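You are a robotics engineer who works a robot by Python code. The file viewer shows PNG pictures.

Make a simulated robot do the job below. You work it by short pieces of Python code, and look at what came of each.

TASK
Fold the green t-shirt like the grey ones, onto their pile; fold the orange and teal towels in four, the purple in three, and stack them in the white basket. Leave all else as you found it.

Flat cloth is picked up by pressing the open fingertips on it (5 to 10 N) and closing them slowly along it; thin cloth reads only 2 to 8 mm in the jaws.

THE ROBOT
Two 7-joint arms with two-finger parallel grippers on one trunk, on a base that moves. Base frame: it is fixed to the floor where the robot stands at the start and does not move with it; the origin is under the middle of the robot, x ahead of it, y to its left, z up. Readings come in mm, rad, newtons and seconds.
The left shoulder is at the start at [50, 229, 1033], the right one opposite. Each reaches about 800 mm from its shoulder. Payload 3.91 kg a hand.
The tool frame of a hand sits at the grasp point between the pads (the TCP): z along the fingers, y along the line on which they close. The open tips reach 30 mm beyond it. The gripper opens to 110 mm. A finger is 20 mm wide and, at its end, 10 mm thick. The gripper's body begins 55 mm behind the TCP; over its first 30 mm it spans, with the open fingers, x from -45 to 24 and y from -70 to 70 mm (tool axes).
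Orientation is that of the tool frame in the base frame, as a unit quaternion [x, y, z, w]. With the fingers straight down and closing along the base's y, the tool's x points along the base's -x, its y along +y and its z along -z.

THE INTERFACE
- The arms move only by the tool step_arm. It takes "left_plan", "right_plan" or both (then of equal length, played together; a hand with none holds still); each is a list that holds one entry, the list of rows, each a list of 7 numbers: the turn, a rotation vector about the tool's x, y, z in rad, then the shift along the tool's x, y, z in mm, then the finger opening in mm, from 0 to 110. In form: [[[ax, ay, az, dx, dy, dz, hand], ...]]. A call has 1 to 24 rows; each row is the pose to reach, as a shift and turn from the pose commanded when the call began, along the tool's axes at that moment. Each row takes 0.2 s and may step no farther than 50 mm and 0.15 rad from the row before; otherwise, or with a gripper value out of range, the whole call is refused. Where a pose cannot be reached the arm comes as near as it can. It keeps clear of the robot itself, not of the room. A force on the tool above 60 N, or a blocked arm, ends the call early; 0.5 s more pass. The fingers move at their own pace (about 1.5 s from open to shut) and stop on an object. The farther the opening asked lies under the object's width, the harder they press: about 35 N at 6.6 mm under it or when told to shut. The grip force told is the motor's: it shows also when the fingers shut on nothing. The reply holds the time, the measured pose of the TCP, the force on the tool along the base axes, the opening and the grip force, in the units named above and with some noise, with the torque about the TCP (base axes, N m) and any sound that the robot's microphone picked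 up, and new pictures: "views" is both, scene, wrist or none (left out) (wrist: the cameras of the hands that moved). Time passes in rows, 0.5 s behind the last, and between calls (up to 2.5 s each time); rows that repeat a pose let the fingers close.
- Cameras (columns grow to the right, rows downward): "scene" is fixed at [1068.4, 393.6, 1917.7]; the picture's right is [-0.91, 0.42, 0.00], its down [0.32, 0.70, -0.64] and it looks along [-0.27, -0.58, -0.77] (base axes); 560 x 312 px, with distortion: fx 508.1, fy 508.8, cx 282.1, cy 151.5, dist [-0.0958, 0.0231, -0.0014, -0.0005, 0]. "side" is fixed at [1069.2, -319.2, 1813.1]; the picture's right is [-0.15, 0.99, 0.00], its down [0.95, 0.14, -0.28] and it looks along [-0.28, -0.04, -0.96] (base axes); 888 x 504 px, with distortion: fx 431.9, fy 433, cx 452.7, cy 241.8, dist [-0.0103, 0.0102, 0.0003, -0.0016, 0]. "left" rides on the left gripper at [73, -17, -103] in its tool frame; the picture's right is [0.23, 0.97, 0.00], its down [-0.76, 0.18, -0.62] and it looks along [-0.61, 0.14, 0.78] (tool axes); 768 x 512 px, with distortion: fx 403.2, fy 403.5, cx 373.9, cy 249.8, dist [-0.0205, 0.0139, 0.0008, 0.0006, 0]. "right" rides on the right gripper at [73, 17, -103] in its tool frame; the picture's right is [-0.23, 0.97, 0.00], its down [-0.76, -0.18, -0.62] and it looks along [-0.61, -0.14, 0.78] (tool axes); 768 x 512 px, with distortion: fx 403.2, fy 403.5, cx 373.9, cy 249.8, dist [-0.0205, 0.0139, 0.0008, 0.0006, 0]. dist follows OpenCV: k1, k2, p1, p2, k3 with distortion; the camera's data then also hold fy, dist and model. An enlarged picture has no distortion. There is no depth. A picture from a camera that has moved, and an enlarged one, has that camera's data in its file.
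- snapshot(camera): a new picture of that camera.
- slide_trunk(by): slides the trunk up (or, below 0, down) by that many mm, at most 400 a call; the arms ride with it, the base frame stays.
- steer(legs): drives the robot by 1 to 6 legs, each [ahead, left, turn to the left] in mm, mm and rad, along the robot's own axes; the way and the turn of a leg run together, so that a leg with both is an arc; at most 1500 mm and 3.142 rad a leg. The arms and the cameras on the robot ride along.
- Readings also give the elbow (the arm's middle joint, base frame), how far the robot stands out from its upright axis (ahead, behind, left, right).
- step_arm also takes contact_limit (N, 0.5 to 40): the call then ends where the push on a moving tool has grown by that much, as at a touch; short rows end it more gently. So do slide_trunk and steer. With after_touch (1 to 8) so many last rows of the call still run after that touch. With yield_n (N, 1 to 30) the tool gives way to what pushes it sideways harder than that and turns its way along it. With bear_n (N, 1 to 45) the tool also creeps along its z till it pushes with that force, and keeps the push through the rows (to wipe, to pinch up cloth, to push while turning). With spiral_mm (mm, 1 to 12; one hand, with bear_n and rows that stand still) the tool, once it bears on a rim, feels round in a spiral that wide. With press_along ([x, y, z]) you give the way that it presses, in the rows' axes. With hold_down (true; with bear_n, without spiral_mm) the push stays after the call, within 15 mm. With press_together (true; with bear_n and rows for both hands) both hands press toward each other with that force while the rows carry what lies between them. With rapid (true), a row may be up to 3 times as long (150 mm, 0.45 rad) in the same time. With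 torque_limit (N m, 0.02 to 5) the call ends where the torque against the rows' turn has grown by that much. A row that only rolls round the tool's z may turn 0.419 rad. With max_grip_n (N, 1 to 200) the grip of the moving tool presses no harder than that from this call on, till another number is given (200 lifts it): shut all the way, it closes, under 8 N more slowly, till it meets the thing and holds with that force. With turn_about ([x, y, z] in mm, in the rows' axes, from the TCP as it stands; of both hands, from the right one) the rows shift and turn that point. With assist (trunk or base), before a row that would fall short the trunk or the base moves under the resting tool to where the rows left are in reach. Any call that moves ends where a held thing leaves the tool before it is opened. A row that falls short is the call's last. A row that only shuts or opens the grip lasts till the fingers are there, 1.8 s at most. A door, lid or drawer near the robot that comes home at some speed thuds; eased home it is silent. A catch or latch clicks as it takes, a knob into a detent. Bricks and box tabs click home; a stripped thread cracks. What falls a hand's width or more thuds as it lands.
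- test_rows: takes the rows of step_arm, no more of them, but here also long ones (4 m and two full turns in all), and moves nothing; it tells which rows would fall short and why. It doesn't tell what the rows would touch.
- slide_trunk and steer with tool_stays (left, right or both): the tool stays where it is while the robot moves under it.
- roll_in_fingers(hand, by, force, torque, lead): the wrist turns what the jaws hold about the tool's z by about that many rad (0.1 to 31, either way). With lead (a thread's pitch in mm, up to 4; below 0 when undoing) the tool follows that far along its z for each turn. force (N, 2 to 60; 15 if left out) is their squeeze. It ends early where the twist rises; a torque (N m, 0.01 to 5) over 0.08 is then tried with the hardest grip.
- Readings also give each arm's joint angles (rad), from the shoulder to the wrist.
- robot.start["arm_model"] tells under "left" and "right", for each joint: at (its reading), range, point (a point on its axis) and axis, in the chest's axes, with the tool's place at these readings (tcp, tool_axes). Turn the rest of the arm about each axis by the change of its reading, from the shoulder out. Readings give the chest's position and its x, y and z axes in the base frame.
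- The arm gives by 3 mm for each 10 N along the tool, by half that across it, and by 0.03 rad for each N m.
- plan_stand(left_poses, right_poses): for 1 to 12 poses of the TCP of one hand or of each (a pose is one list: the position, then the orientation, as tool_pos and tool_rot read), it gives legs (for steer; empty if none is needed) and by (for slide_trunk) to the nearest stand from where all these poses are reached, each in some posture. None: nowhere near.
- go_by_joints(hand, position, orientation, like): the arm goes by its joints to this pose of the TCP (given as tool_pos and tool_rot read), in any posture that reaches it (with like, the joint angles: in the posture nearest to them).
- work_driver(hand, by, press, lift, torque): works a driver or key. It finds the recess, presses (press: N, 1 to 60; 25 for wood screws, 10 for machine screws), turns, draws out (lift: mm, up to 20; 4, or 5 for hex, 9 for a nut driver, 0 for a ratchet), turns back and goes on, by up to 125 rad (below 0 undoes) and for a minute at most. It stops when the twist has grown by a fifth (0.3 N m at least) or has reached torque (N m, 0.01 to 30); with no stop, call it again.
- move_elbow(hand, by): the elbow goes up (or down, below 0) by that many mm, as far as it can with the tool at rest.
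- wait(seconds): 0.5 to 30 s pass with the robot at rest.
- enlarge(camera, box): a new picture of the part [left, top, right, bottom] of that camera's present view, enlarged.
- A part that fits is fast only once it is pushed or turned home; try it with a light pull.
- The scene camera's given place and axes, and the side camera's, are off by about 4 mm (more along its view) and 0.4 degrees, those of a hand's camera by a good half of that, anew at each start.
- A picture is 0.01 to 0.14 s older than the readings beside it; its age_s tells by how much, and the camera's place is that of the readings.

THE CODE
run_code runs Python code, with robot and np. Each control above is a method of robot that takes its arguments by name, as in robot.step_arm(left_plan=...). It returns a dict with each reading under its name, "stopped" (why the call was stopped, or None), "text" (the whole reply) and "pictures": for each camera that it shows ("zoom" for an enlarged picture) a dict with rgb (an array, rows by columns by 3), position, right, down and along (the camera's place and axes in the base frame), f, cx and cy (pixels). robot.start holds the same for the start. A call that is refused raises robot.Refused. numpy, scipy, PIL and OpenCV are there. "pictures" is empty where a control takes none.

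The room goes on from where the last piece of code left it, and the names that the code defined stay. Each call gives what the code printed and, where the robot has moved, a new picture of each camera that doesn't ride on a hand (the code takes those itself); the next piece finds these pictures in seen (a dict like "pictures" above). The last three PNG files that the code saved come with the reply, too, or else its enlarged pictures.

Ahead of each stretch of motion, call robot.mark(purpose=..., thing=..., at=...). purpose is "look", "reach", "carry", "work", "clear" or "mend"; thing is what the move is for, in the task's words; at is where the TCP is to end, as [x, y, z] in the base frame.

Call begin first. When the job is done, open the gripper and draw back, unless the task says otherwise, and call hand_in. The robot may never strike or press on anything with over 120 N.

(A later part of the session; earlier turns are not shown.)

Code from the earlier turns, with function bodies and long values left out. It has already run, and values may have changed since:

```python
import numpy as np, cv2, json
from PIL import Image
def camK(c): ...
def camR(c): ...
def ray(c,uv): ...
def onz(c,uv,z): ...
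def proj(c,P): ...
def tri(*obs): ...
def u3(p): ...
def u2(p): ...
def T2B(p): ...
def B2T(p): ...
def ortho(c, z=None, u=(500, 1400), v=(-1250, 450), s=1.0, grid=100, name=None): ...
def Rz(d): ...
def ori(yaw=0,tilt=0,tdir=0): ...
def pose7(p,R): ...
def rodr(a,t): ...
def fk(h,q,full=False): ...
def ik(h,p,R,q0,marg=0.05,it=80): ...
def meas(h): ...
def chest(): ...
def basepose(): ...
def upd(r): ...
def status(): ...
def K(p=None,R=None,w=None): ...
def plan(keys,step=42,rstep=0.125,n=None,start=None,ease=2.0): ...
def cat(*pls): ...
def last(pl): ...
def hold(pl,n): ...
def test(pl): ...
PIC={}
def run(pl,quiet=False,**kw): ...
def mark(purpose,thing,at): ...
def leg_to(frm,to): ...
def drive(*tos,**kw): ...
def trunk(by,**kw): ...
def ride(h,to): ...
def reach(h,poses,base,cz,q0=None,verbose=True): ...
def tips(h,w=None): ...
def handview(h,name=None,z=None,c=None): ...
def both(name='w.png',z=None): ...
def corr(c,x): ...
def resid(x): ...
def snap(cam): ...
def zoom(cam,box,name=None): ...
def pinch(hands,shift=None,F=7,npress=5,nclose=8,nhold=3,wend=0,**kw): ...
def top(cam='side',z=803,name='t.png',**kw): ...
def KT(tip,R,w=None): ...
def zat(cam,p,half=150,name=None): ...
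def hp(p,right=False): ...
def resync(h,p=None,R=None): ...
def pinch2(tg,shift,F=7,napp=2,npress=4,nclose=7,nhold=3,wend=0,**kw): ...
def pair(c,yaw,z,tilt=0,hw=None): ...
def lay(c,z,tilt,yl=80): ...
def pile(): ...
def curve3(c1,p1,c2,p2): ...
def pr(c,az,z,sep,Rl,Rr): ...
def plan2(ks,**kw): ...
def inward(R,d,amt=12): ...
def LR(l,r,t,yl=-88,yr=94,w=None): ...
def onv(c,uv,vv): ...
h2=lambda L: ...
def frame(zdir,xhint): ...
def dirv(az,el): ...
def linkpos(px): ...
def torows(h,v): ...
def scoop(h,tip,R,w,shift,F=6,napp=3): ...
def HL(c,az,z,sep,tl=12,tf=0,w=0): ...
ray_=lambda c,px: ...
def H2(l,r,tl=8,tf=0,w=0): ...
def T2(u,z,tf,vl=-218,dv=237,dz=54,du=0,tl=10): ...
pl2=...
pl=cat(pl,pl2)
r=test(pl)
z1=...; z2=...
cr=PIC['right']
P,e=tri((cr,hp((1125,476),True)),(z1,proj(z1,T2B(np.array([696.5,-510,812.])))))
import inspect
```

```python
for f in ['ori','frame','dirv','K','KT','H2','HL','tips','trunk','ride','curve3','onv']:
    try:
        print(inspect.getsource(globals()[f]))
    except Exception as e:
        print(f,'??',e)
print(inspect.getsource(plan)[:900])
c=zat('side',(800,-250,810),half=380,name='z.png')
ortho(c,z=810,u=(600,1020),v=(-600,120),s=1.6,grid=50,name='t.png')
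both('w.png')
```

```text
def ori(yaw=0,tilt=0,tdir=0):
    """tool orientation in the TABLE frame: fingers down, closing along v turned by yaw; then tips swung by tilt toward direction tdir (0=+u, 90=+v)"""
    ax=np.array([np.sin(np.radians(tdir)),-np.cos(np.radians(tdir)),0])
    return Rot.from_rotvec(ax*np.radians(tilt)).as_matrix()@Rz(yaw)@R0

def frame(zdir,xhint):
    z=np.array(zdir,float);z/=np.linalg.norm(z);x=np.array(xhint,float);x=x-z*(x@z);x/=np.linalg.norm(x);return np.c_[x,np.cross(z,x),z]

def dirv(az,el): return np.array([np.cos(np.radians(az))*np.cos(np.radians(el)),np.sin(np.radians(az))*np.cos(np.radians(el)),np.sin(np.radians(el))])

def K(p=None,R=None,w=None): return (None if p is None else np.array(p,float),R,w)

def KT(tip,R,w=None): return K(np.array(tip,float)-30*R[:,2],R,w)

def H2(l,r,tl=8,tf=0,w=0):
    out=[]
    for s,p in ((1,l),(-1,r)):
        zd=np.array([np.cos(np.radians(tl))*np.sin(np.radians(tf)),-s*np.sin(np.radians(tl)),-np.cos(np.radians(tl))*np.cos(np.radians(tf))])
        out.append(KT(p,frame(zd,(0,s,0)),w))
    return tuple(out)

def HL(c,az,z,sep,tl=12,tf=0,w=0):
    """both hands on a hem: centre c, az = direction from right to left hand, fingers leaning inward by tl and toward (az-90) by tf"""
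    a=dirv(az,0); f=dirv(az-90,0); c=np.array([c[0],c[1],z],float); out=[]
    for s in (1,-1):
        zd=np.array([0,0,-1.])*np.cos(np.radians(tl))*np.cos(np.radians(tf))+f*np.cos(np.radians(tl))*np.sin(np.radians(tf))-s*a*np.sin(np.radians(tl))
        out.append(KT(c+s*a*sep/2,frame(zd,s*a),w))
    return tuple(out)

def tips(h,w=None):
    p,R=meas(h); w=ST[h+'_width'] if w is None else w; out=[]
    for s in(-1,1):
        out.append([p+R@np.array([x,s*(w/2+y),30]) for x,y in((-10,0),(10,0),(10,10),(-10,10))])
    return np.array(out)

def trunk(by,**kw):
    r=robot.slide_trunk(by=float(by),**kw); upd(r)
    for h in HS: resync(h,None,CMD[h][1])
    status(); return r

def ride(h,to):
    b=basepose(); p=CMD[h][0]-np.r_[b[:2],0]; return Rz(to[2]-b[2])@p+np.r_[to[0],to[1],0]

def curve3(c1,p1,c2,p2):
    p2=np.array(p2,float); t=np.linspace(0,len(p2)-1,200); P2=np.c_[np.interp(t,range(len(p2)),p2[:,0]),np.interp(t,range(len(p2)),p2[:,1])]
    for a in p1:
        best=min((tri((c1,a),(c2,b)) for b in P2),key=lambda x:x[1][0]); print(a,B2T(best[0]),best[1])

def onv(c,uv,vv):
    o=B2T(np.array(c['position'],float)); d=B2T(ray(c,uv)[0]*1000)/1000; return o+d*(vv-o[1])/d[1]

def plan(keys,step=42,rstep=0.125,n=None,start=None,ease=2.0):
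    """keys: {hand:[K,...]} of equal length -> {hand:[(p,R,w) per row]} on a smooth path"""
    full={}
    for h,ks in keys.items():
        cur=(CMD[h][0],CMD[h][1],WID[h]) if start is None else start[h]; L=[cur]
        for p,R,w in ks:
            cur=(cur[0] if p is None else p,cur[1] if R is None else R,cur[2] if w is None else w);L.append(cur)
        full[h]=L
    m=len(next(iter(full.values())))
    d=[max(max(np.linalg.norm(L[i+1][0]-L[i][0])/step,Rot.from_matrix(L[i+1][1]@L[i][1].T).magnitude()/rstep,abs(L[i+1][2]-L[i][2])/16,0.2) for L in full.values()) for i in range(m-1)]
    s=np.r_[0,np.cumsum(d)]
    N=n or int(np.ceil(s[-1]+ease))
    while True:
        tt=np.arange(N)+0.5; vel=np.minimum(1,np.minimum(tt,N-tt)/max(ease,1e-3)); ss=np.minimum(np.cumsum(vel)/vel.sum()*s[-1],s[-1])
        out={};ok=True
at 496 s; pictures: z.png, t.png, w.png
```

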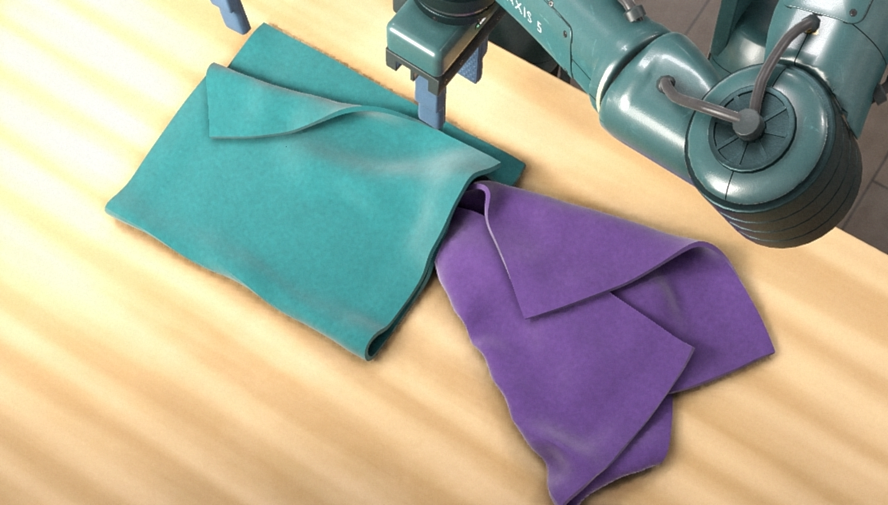

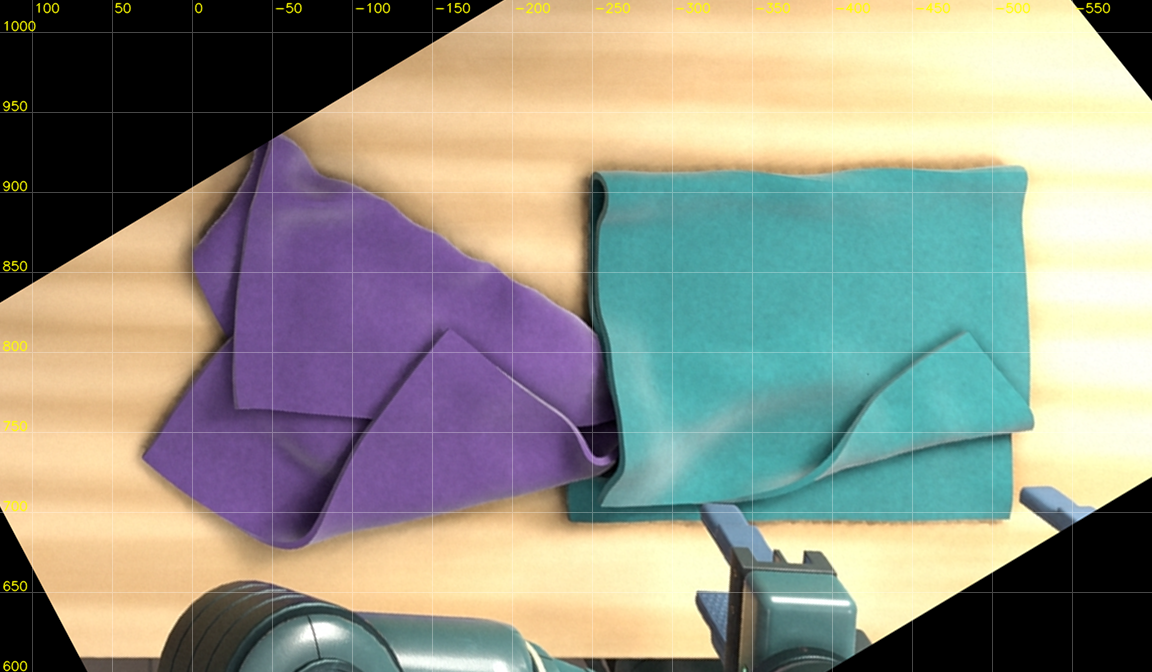

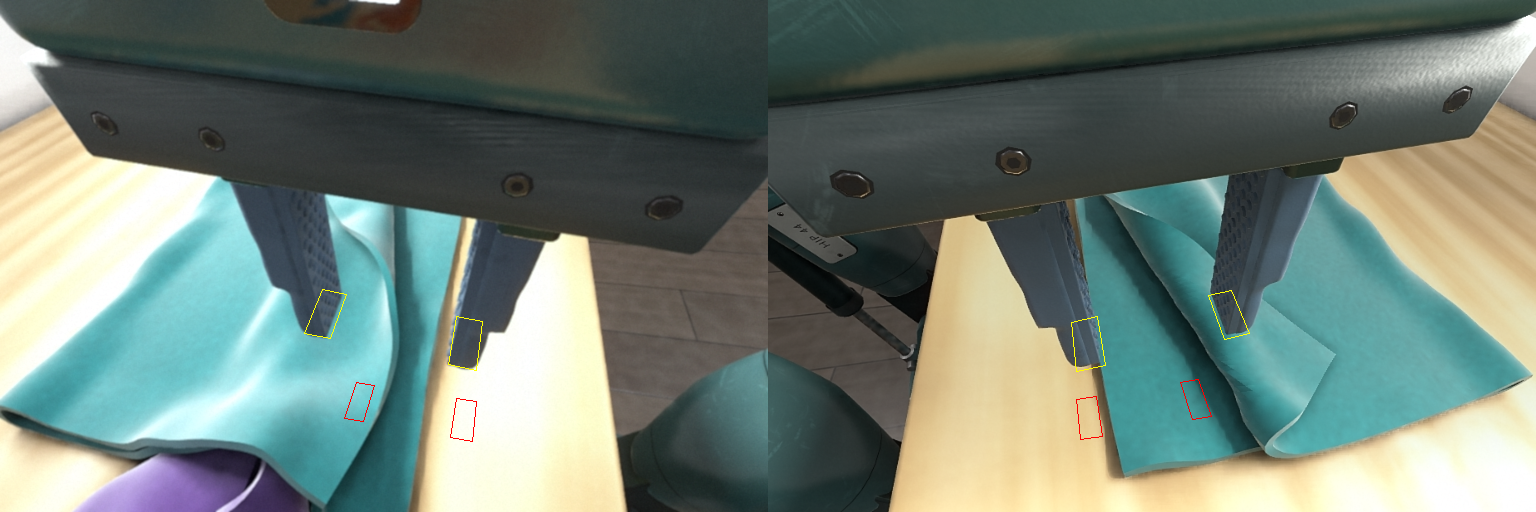

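```python
Rv=frame((-0.05,0.05,-1),(0.1,-1,0))
Re=frame((-0.2,0.05,-1),(0.1,-1,0))
ks=[KT((790,-468,862),Rv,10),KT((836,-460,835),Rv,0),KT((834,-460,813),Rv,0)]
p1=plan({'right':ks},step=30)
p2=plan({'right':[KT((790,-470,812),Rv,0),KT((748,-480,813),Rv,0),KT((712,-488,822),Re,0),KT((675,-492,850),Re,20),KT((665,-490,875),Re,44)]},step=18,start=last(p1))
pl=cat(p1,p2)
r=test(pl)
if 'every row' in r['text']:
    mark('mend','teal towel corner',(700,-490,850))
    run(pl,max_grip_n=200)
    c=zat('side',(800,-350,810),half=300,name='z.png')
    ortho(c,z=810,u=(620,980),v=(-600,-150),s=2,grid=50,name='t.png')
    both('w.png')
```

```text
test(21 rows): every row is in reach
t 500.5 stopped: None | base [ 412.8 -263.     0.3] chest z 1229.7
  left [ 699.3 -294.   901.2] z-axis [0.14, -0.09, -0.99] w 43.5 grip 0.1 F [-0.1  0.3  0.1] elbow [ 760.     3.4 1153. ] q [1.34, 0.18, -1.88, 2.05, 1.04, -1.35, 0.4]
  right [ 671.6 -493.2  904.8] z-axis [-0.2, 0.05, -0.98] w 44.0 grip 0.1 F [-0.4 -0.3  0.1] elbow [ 618.9 -760.7 1217.1] q [1.56, 1.11, -2.13, 2.31, 1.37, -1.18, -0.44]
  > right joints allow a turn about the tool's z of: [3.491, -2.618]
  > stops so far: 1
at 500 s; pictures: scene, side, z.png, t.png, w.png
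```

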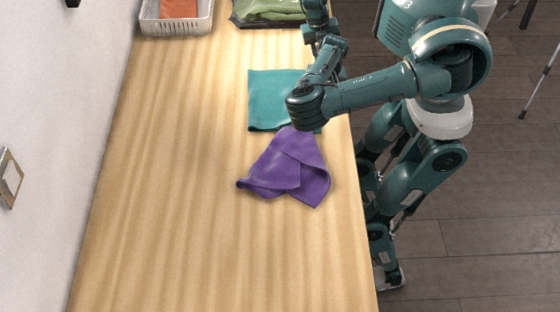

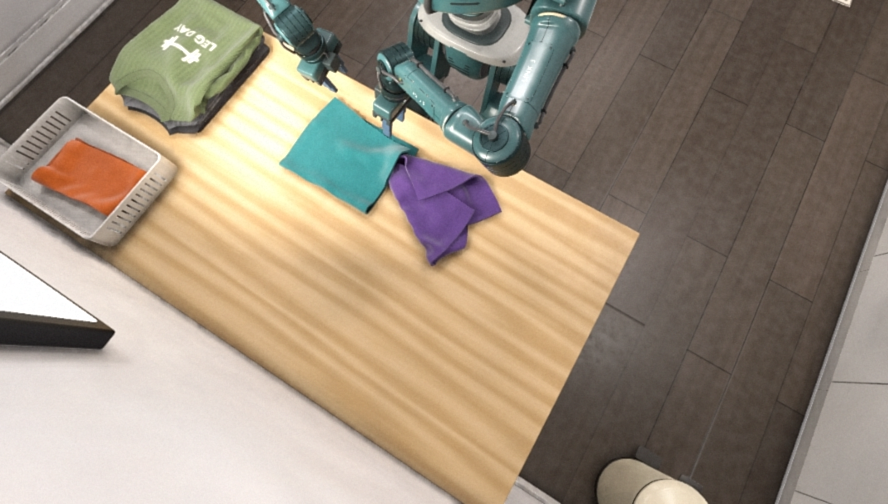

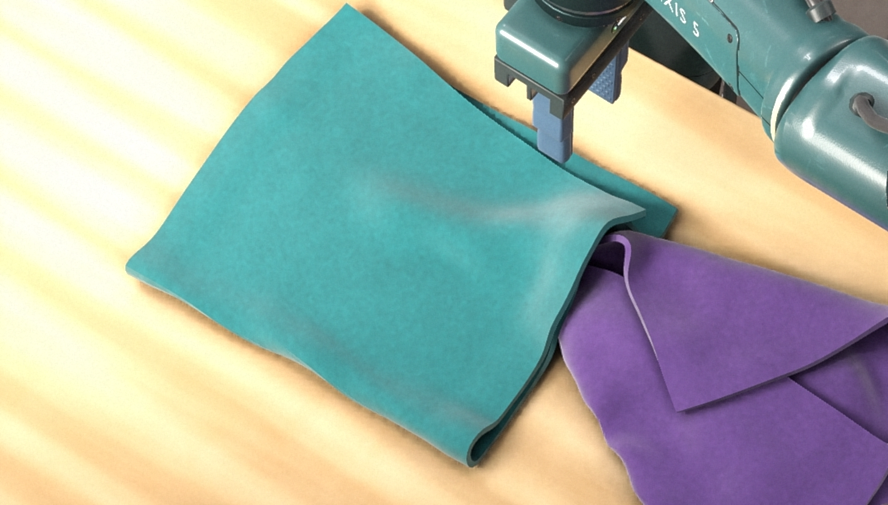

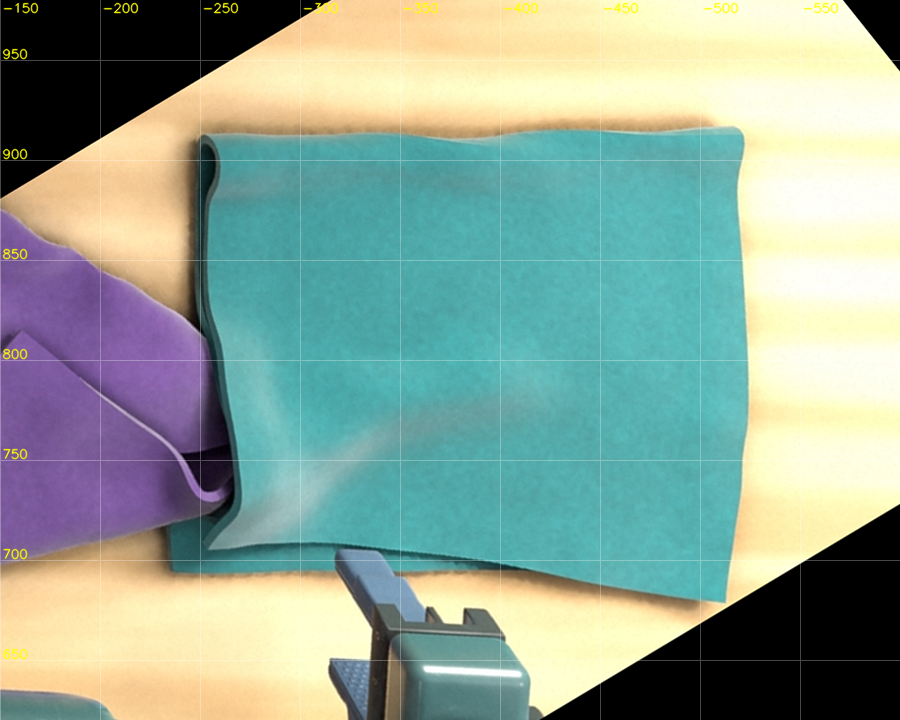

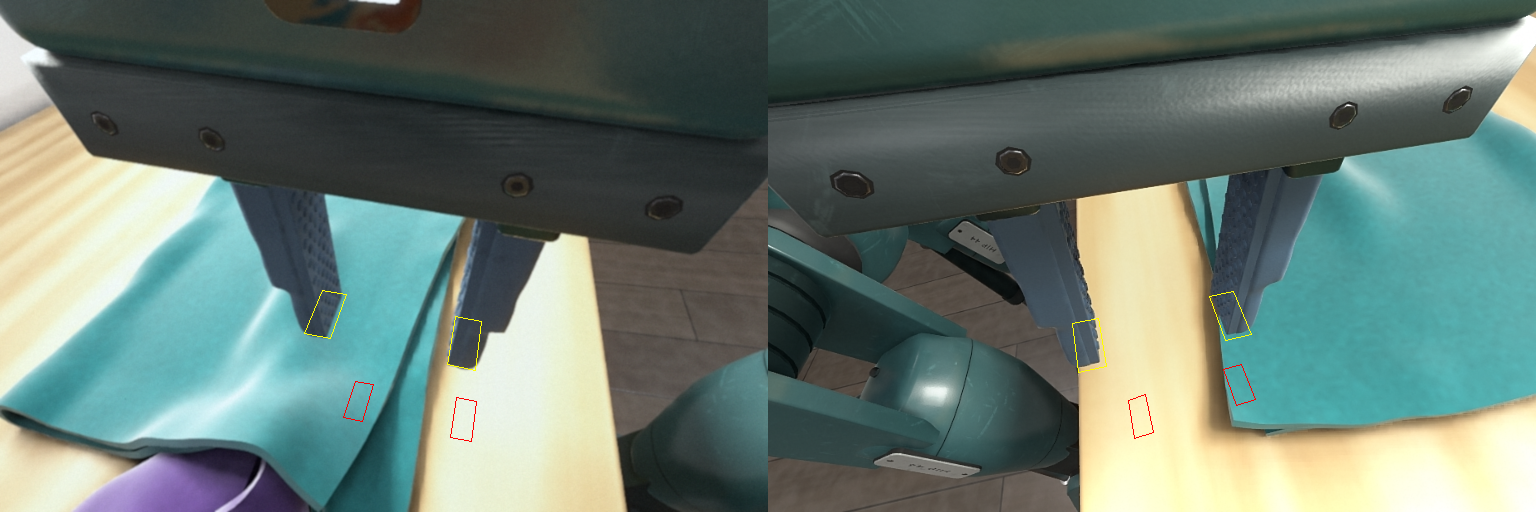

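```python
l,r_=H2((712,-305,836),(701,-492,826),tl=3,tf=8,w=50)
pl=plan2([(l,r_)],step=30)
# reach check of the fold's end
le,re=H2((896,-305,826),(896,-492,826),tl=3,tf=-22)
for cz in (1230,1170):
    reach('left',[(le[0],le[1])],basepose(),cz); reach('right',[(re[0],re[1])],basepose(),cz)
r=test(pl)
if 'every row' in r['text']:
    mark('reach','teal towel',(706,-400,835))
    run(pl)
    both('w.png')
```

```text
left [ 907.2 -303.4  853.8] err 0.8 0.0 q [1.21, -0.35, -1.69, 0.19, 1.74, -1.54, -1.04] elbow [ 727.4 -157.5 1128. ] d 611 
right [ 907.2 -493.6  853.8] err 0.0 0.0 q [1.39, 0.49, -1.98, 1.02, 1.94, -1.38, -1.11] elbow [ 740.8 -620.6 1172.2] d 552 
left [ 907.2 -303.4  853.8] err 0.1 0.0 q [1.34, -0.17, -1.69, 0.59, 1.81, -1.58, -0.82] elbow [ 755.7 -103.5 1099.2] d 595 
right [ 907.2 -493.6  853.8] err 0.1 0.0 q [1.52, 0.56, -1.97, 1.16, 1.96, -1.46, -1.04] elbow [ 736.8 -638.8 1147.3] d 533 
test(5 rows): every row is in reach
t 502.1 stopped: None | base [ 412.7 -263.1    0.3] chest z 1229.8
  left [ 708.6 -304.1  865.2] z-axis [0.14, -0.05, -0.99] w 49.5 grip 0.0 F [0.1 0.4 0.1] elbow [ 756.9  -15.2 1135. ] q [1.28, 0.12, -1.92, 1.91, 1.01, -1.32, 0.36]
  right [ 697.7 -494.9  856.2] z-axis [0.14, 0.05, -0.99] w 50.0 grip 0.0 F [-0.5 -0.2  0.4] elbow [ 612.5 -761.2 1189.1] q [1.37, 1.11, -2.16, 2.33, 0.77, -1.04, -0.1]
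  > left joints allow a turn about the tool's z of: [3.665, -3.491]
  > right joints allow a turn about the tool's z of: [3.316, -3.142]
  > stops so far: 1
at 502 s; pictures: scene, side, w.png
```

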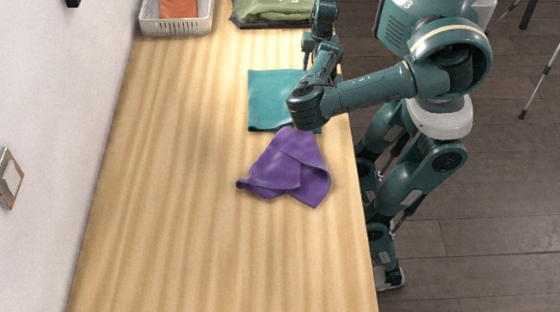

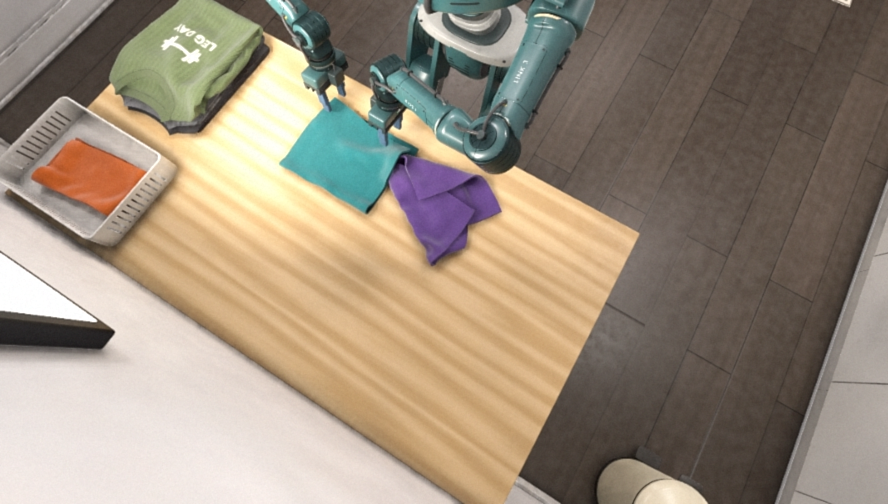

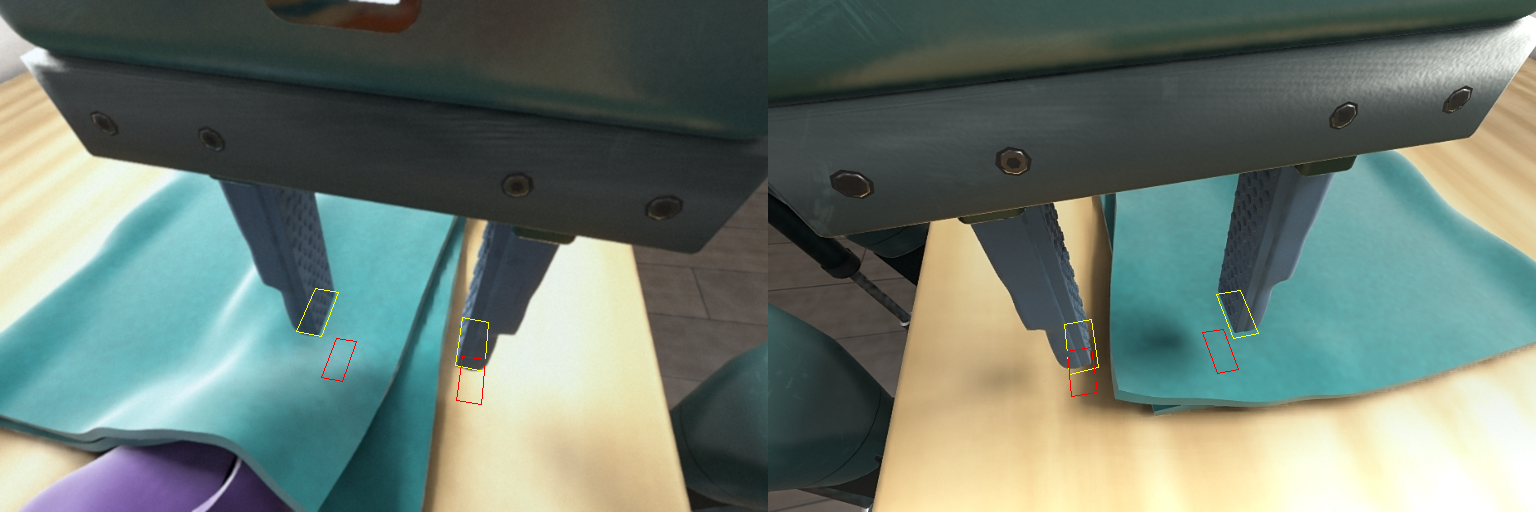

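```python
l,r_=H2((715,-305,808),(702,-490,808),tl=3,tf=8,w=50)
pl={'left':scoop('left',(715,-305,808),l[1],50,(12,0,0)),'right':scoop('right',(702,-490,808),r_[1],50,(15,0,0))}
mark('reach','teal towel',(720,-400,835))
r=run(pl,bear_n=6,max_grip_n=200)
both('w.png')
c=zat('side',(780,-380,810),half=260,name='z.png')
```

```text
t 505.1 stopped: None | base [ 412.  -262.7    0.3] chest z 1229.7
  left [ 724.6 -304.8  838.3] z-axis [0.15, -0.05, -0.99] w 6.8 grip 25.4 F [ 1.5 -0.   8.6] elbow [ 751.6  -15.3 1122.2] q [1.24, 0.11, -1.95, 1.82, 0.96, -1.26, 0.31]
  right [ 713.8 -492.1  835.4] z-axis [0.14, 0.05, -0.99] w 7.1 grip 16.6 F [-1.8  0.3  5.7] elbow [ 627.  -751.8 1177.9] q [1.33, 1.05, -2.15, 2.23, 0.77, -1.0, -0.09]
  > left joints allow a turn about the tool's z of: [3.665, -3.491]
  > right joints allow a turn about the tool's z of: [3.316, -3.142]
  > stops so far: 1
at 505 s; pictures: scene, side, w.png, z.png
```

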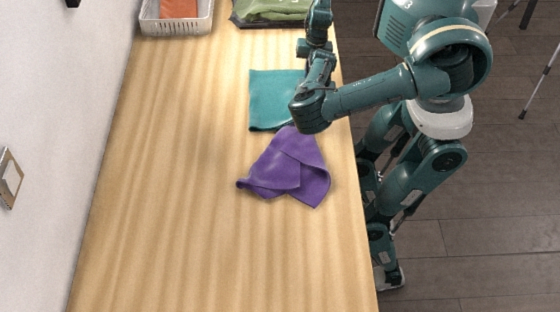

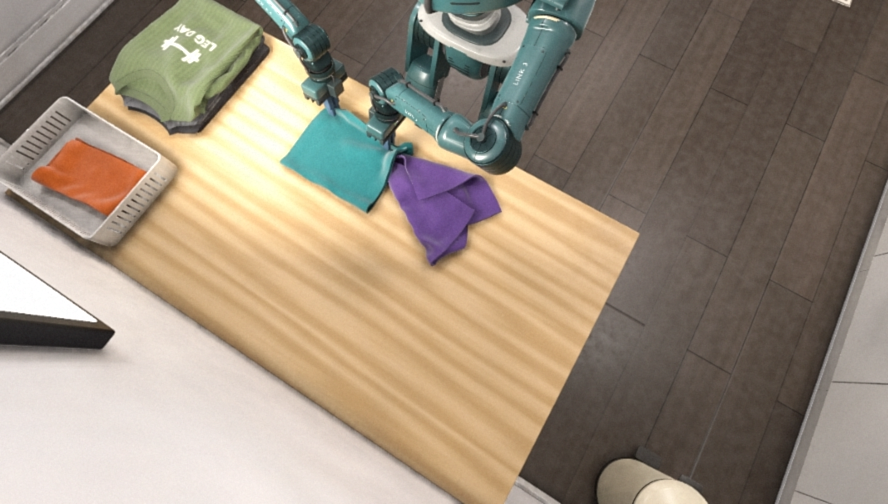

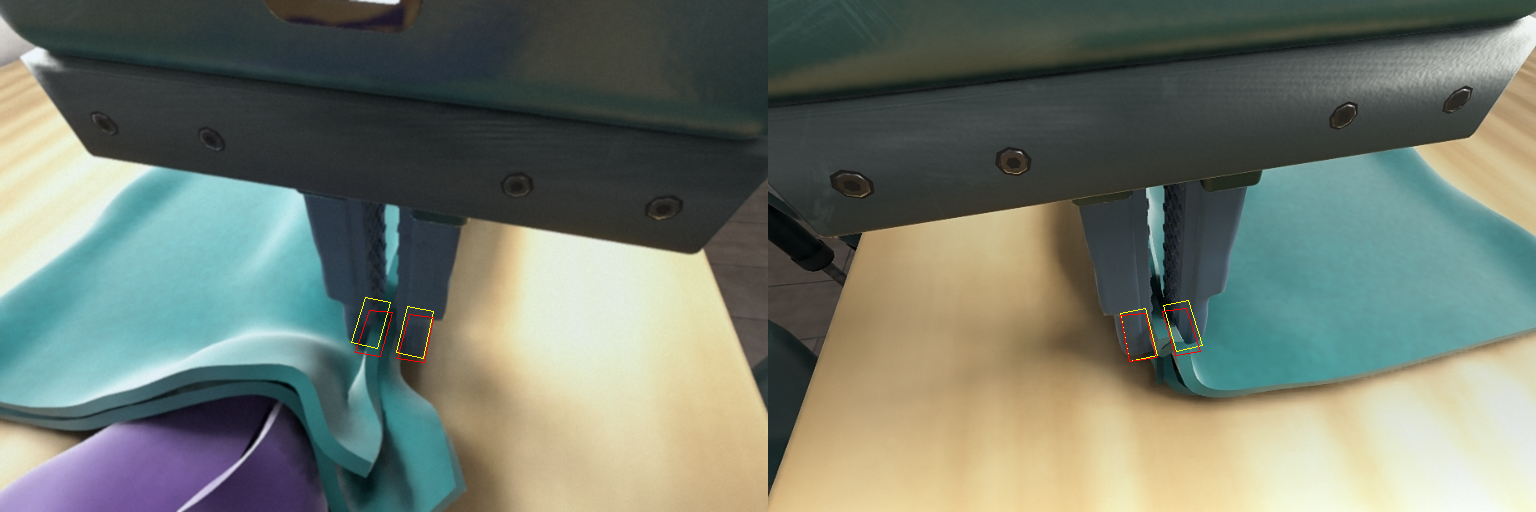

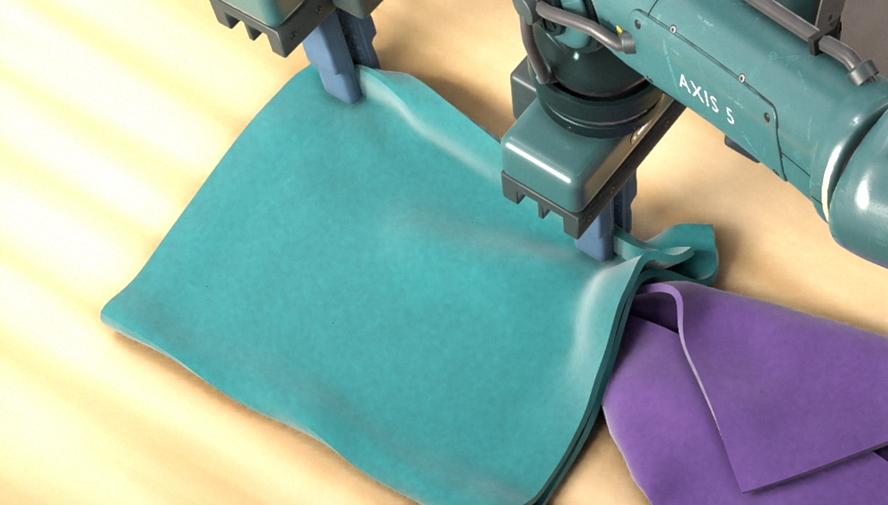

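```python
pl=plan2([H2((738,-304,840),(730,-491,838),tl=3,tf=8),H2((775,-303,878),(772,-492,878),tl=3,tf=3)],step=22)
mark('work','teal towel',(775,-400,908))
r=run(pl,max_grip_n=200)
both('w.png')
c=zat('side',(780,-380,830),half=260,name='z.png')
c2=zat('scene',(780,-330,830),half=260,name='z2.png')
```

```text
t 506.9 stopped: None | base [ 412.6 -263.1    0.3] chest z 1229.8
  left [ 772.1 -301.6  905.6] z-axis [0.05, -0.05, -1.0] w 6.5 grip 24.8 F [ 0.  -3.1  0.1] elbow [ 761.6    1.9 1159.8] q [1.36, 0.18, -1.79, 1.77, 1.25, -1.32, 0.08]
  right [ 770.4 -493.1  906.2] z-axis [0.06, 0.05, -1.0] w 6.6 grip 14.7 F [-0.4  3.4  0. ] elbow [ 637.  -749.8 1215. ] q [1.54, 1.04, -2.03, 2.15, 1.23, -1.11, -0.38]
  > left joints allow a turn about the tool's z of: [3.142, -3.491]
  > right joints allow a turn about the tool's z of: [3.491, -2.618]
  > stops so far: 1
at 507 s; pictures: scene, side, w.png, z.png, z2.png
```

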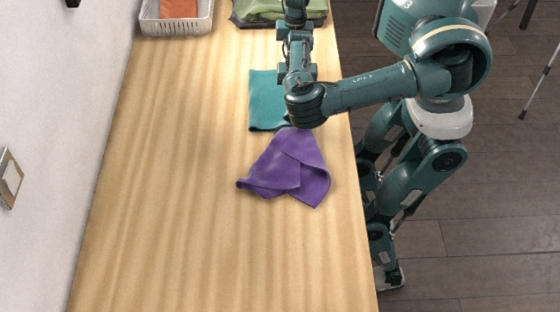

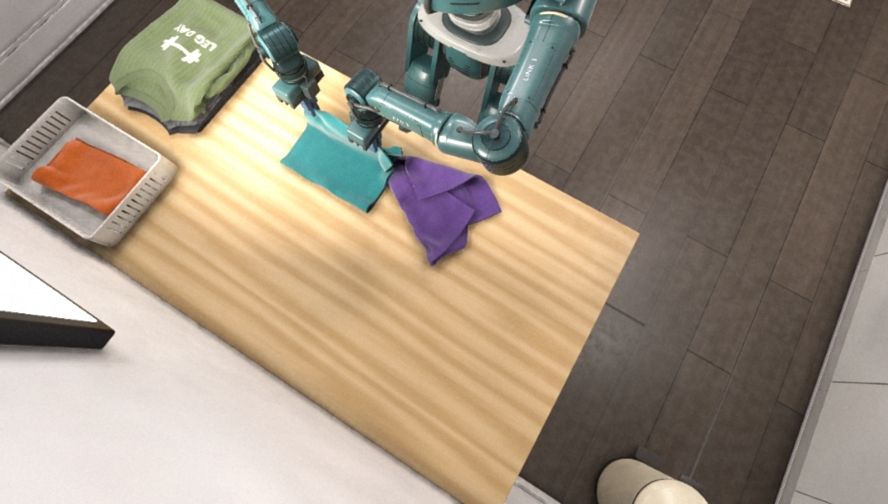

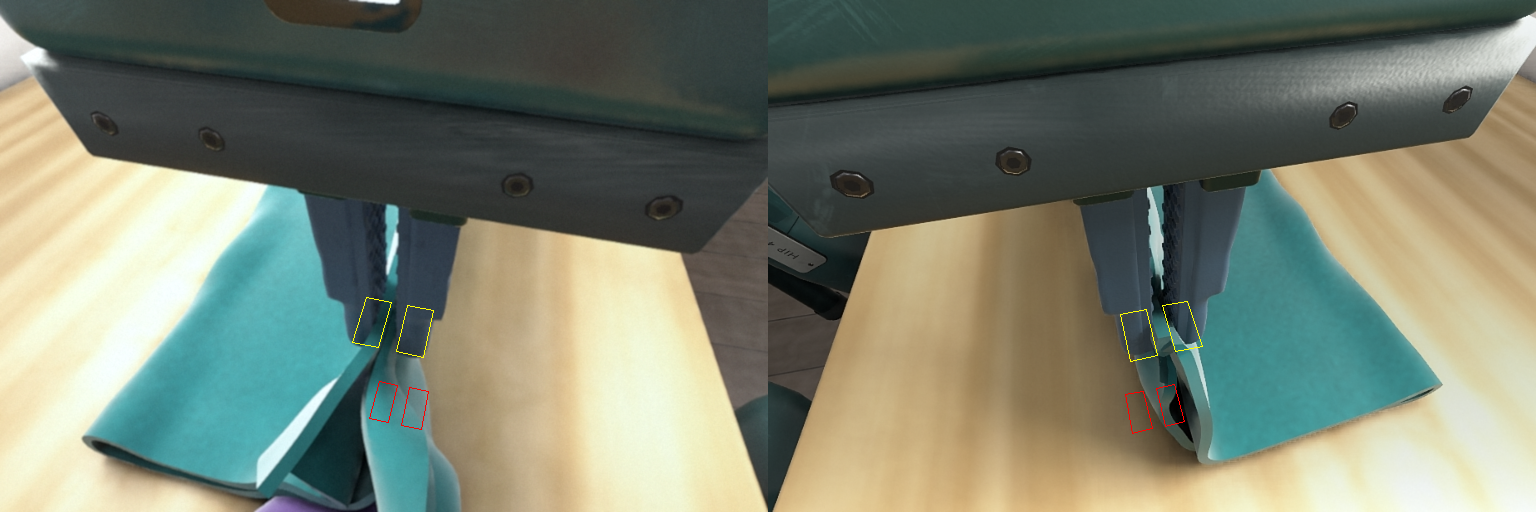

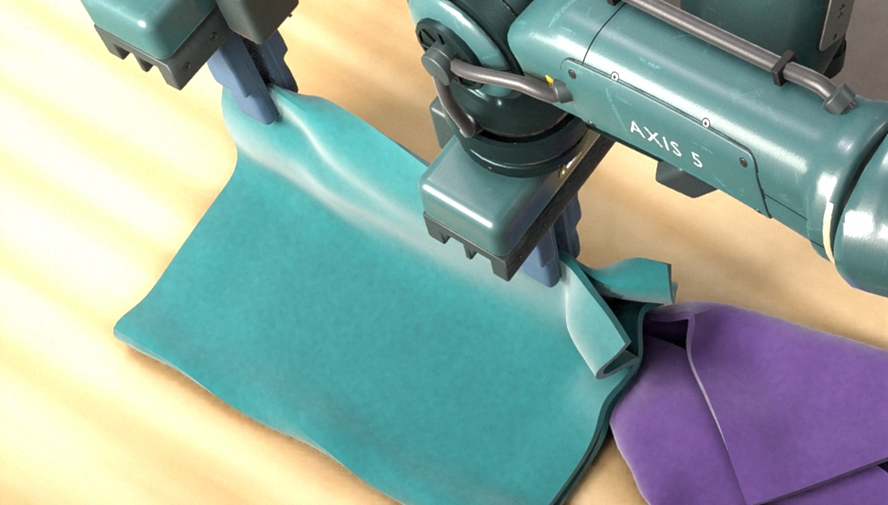

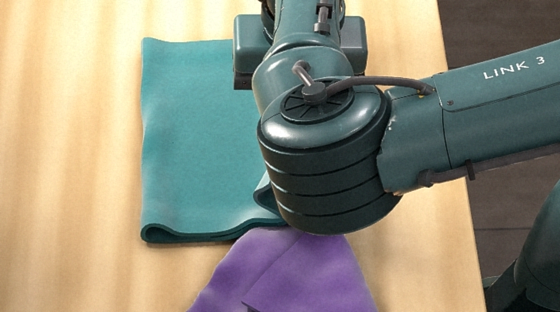

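```python
pl=plan2([H2((812,-305,897),(812,-491,897),tl=3,tf=-3),H2((855,-305,886),(855,-491,886),tl=3,tf=-12),H2((885,-305,858),(885,-491,858),tl=3,tf=-18)],step=22)
r=test(pl)
if 'every row' in r['text']:
    mark('work','teal towel',(895,-400,886))
    r=run(pl,max_grip_n=200)
    both('w.png')
    c=zat('side',(830,-350,830),half=260,name='z.png')
    c2=zat('scene',(830,-330,830),half=260,name='z2.png')
```

```text
test(9 rows): every row is in reach
t 509.3 stopped: None | base [ 412.7 -263.2    0.3] chest z 1230.6
  left [ 894.8 -302.7  886.3] z-axis [-0.3, -0.06, -0.95] w 6.5 grip 23.7 F [-0.2 -1.4  0.4] elbow [ 754.5  -77.2 1139. ] q [1.27, -0.08, -1.62, 0.79, 1.65, -1.5, -0.71]
  right [ 894.7 -492.9  884. ] z-axis [-0.31, 0.05, -0.95] w 6.3 grip 14.0 F [-0.5  1.6  0.1] elbow [ 725.2 -654.5 1187.9] q [1.43, 0.62, -1.9, 1.26, 1.83, -1.37, -0.98]
  > left joints allow a turn about the tool's z of: [2.269, -3.665]
  > right joints allow a turn about the tool's z of: [4.189, -1.92]
  > stops so far: 1
at 509 s; pictures: scene, side, w.png, z.png, z2.png
```

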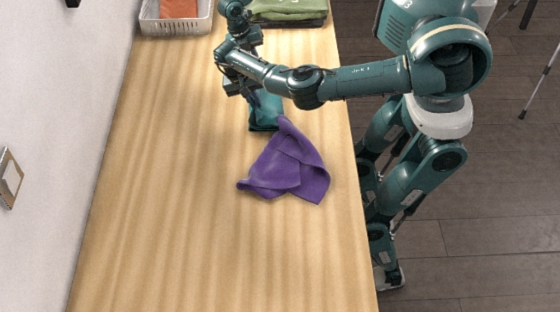

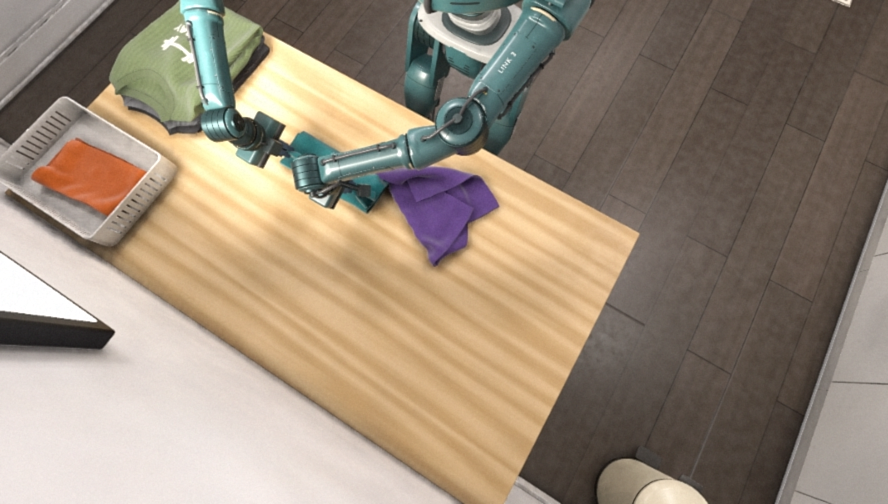

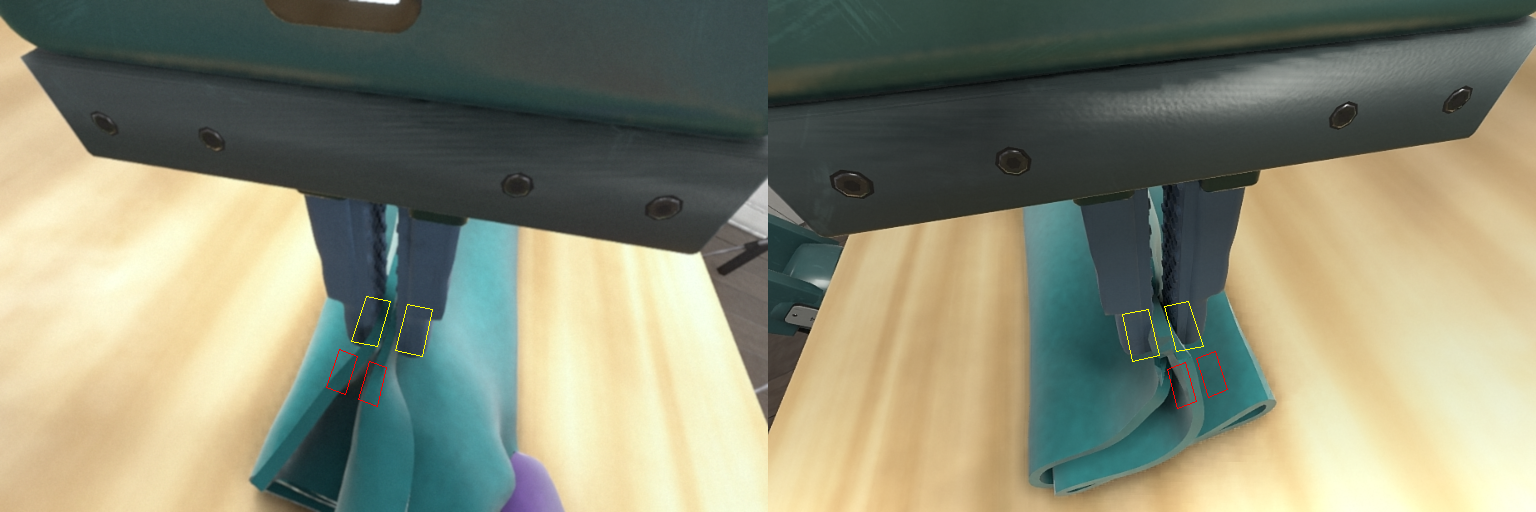

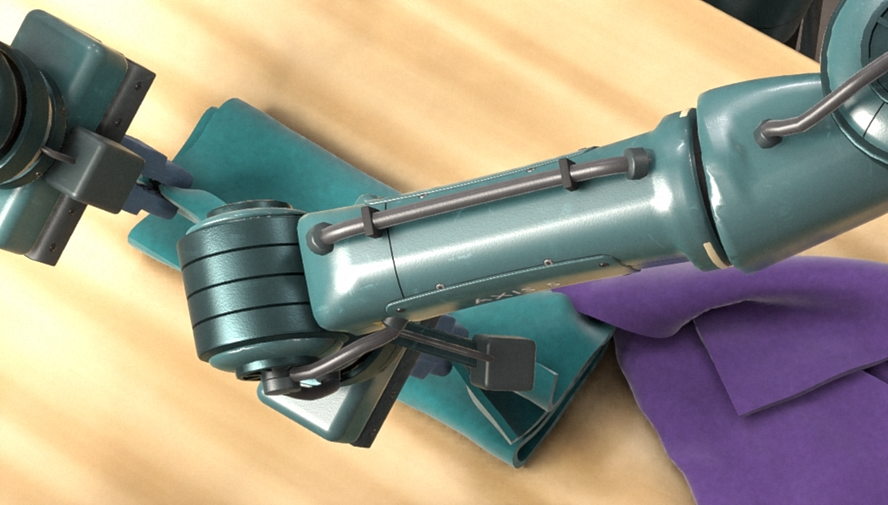

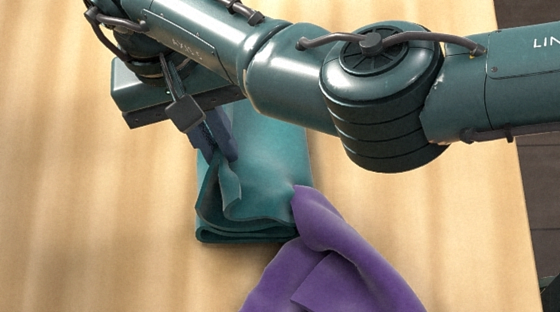

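```python
a=ortho(c,z=820,u=(720,980),v=(-560,-160),s=2.2,grid=25)
b=ortho(c2,z=820,u=(720,980),v=(-560,-160),s=2.2,grid=25)
Image.fromarray(np.vstack([a,b])).save('t.png')
L=robot.enlarge(camera='left',box=[230,0,580,260])['pictures']['zoom']['rgb'][::-1,::-1]
R_=robot.enlarge(camera='right',box=[220,0,570,260])['pictures']['zoom']['rgb'][::-1,::-1]
Image.fromarray(np.hstack([L,R_])).save('w.png')
for px in [(1030,475),(1055,492),(1275,403)]:
    print(px,B2T(onz(PIC['right'],hp(px,True),812)))
for px in [(518,300),(517,440),(252,482)]:
    print(px,B2T(onz(PIC['left'],hp(px),815)))
```

```text
(1030, 475) [ 802.1 -510.9  812. ]
(1055, 492) [ 814.  -521.2  812. ]
(1275, 403) [ 914.9 -516.8  812. ]
(518, 300) [ 809.3 -378.6  815. ]
(517, 440) [ 807.  -297.2  815. ]
(252, 482) [ 912.2 -247.7  815. ]
at 509 s; pictures: t.png, w.png
```

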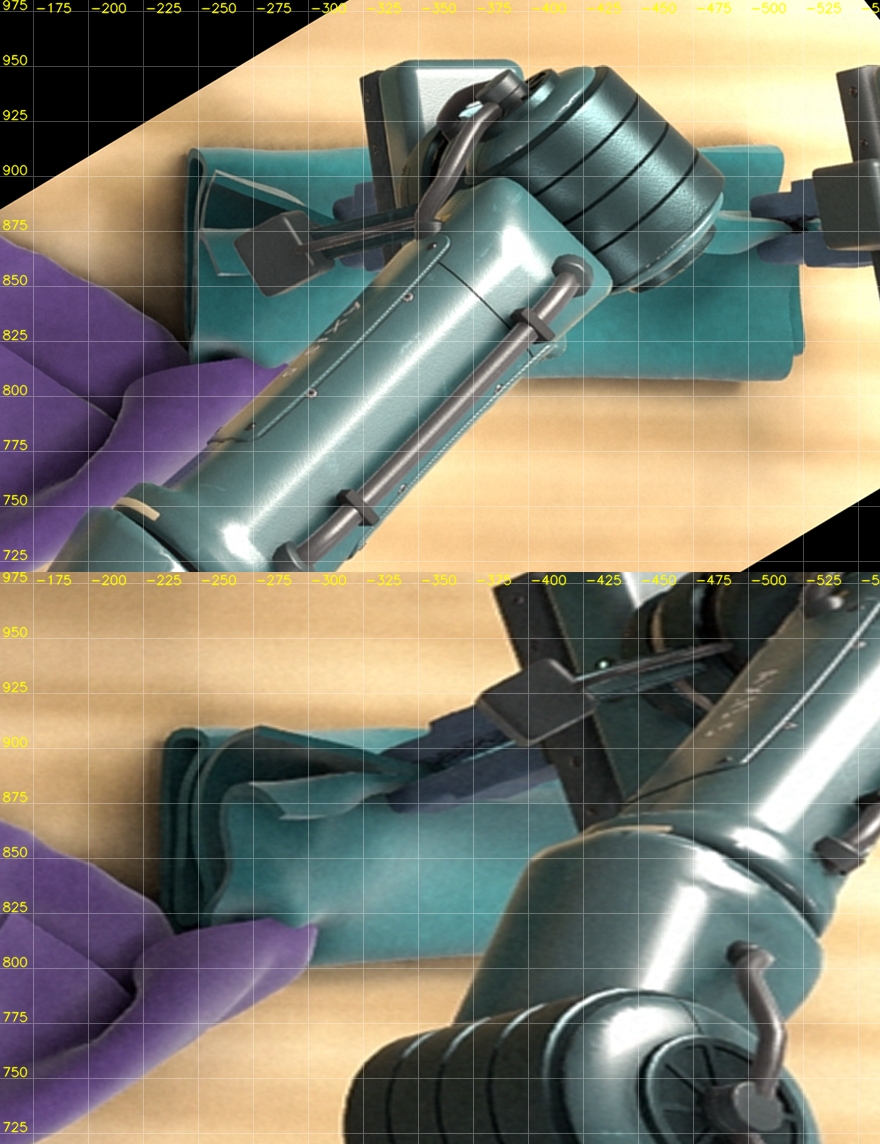

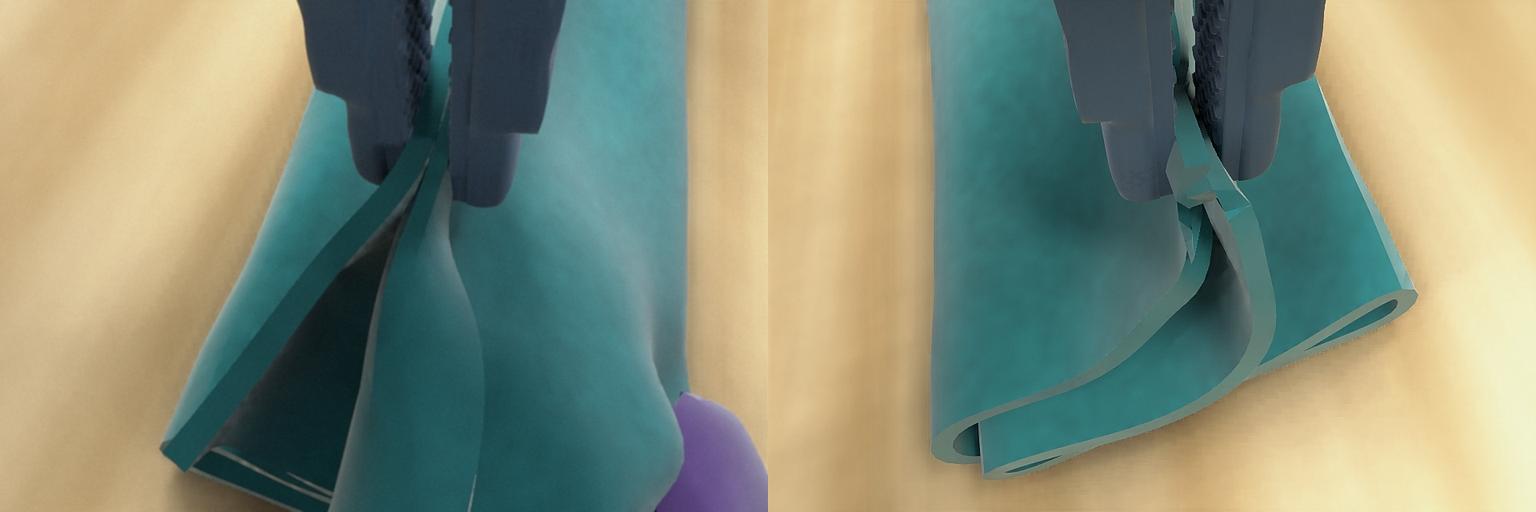

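```python
p1=plan2([H2((898,-305,832),(898,-490,831),tl=3,tf=-19)],step=15,ease=1)
p2=plan2([H2((898,-305,832),(898,-490,831),tl=3,tf=-19,w=26)],n=3,start=last(p1),ease=0.5)
p3=plan2([H2((918,-305,838),(918,-490,836),tl=3,tf=-12,w=30),H2((928,-300,870),(928,-492,870),tl=3,tf=-5,w=36),H2((890,-270,950),(890,-500,950),tl=3,tf=0,w=44)],step=26,start=last(p2))
pl=cat(p1,p2,p3)
r=test(pl)
if 'every row' in r['text']:
    mark('work','teal towel',(905,-400,860))
    r=run(pl)
    both('w.png')
    c=zat('side',(830,-200,830),half=360,name='z.png')
    c2=zat('scene',(830,-200,830),half=330,name='z2.png')
```

```text
test(14 rows): every row is in reach
t 512.8 stopped: None | base [ 412.6 -263.2    0.3] chest z 1231.7
  left [ 890.2 -266.7  979.6] z-axis [0.01, -0.05, -1.0] w 44.7 grip 0.0 F [0.2 0.4 0.3] elbow [ 766.6   16.  1205. ] q [1.49, 0.22, -1.66, 1.43, 1.52, -1.4, -0.35]
  right [ 889.7 -501.5  980.9] z-axis [0.0, 0.05, -1.0] w 45.2 grip 0.1 F [-0.2 -0.1  0.2] elbow [ 680.7 -714.4 1247.9] q [1.68, 0.86, -1.9, 1.71, 1.64, -1.27, -0.74]
  > left joints allow a turn about the tool's z of: [2.618, -3.316]
  > right joints allow a turn about the tool's z of: [3.665, -2.269]
  > stops so far: 1
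at 513 s; pictures: scene, side, w.png, z.png, z2.png
```

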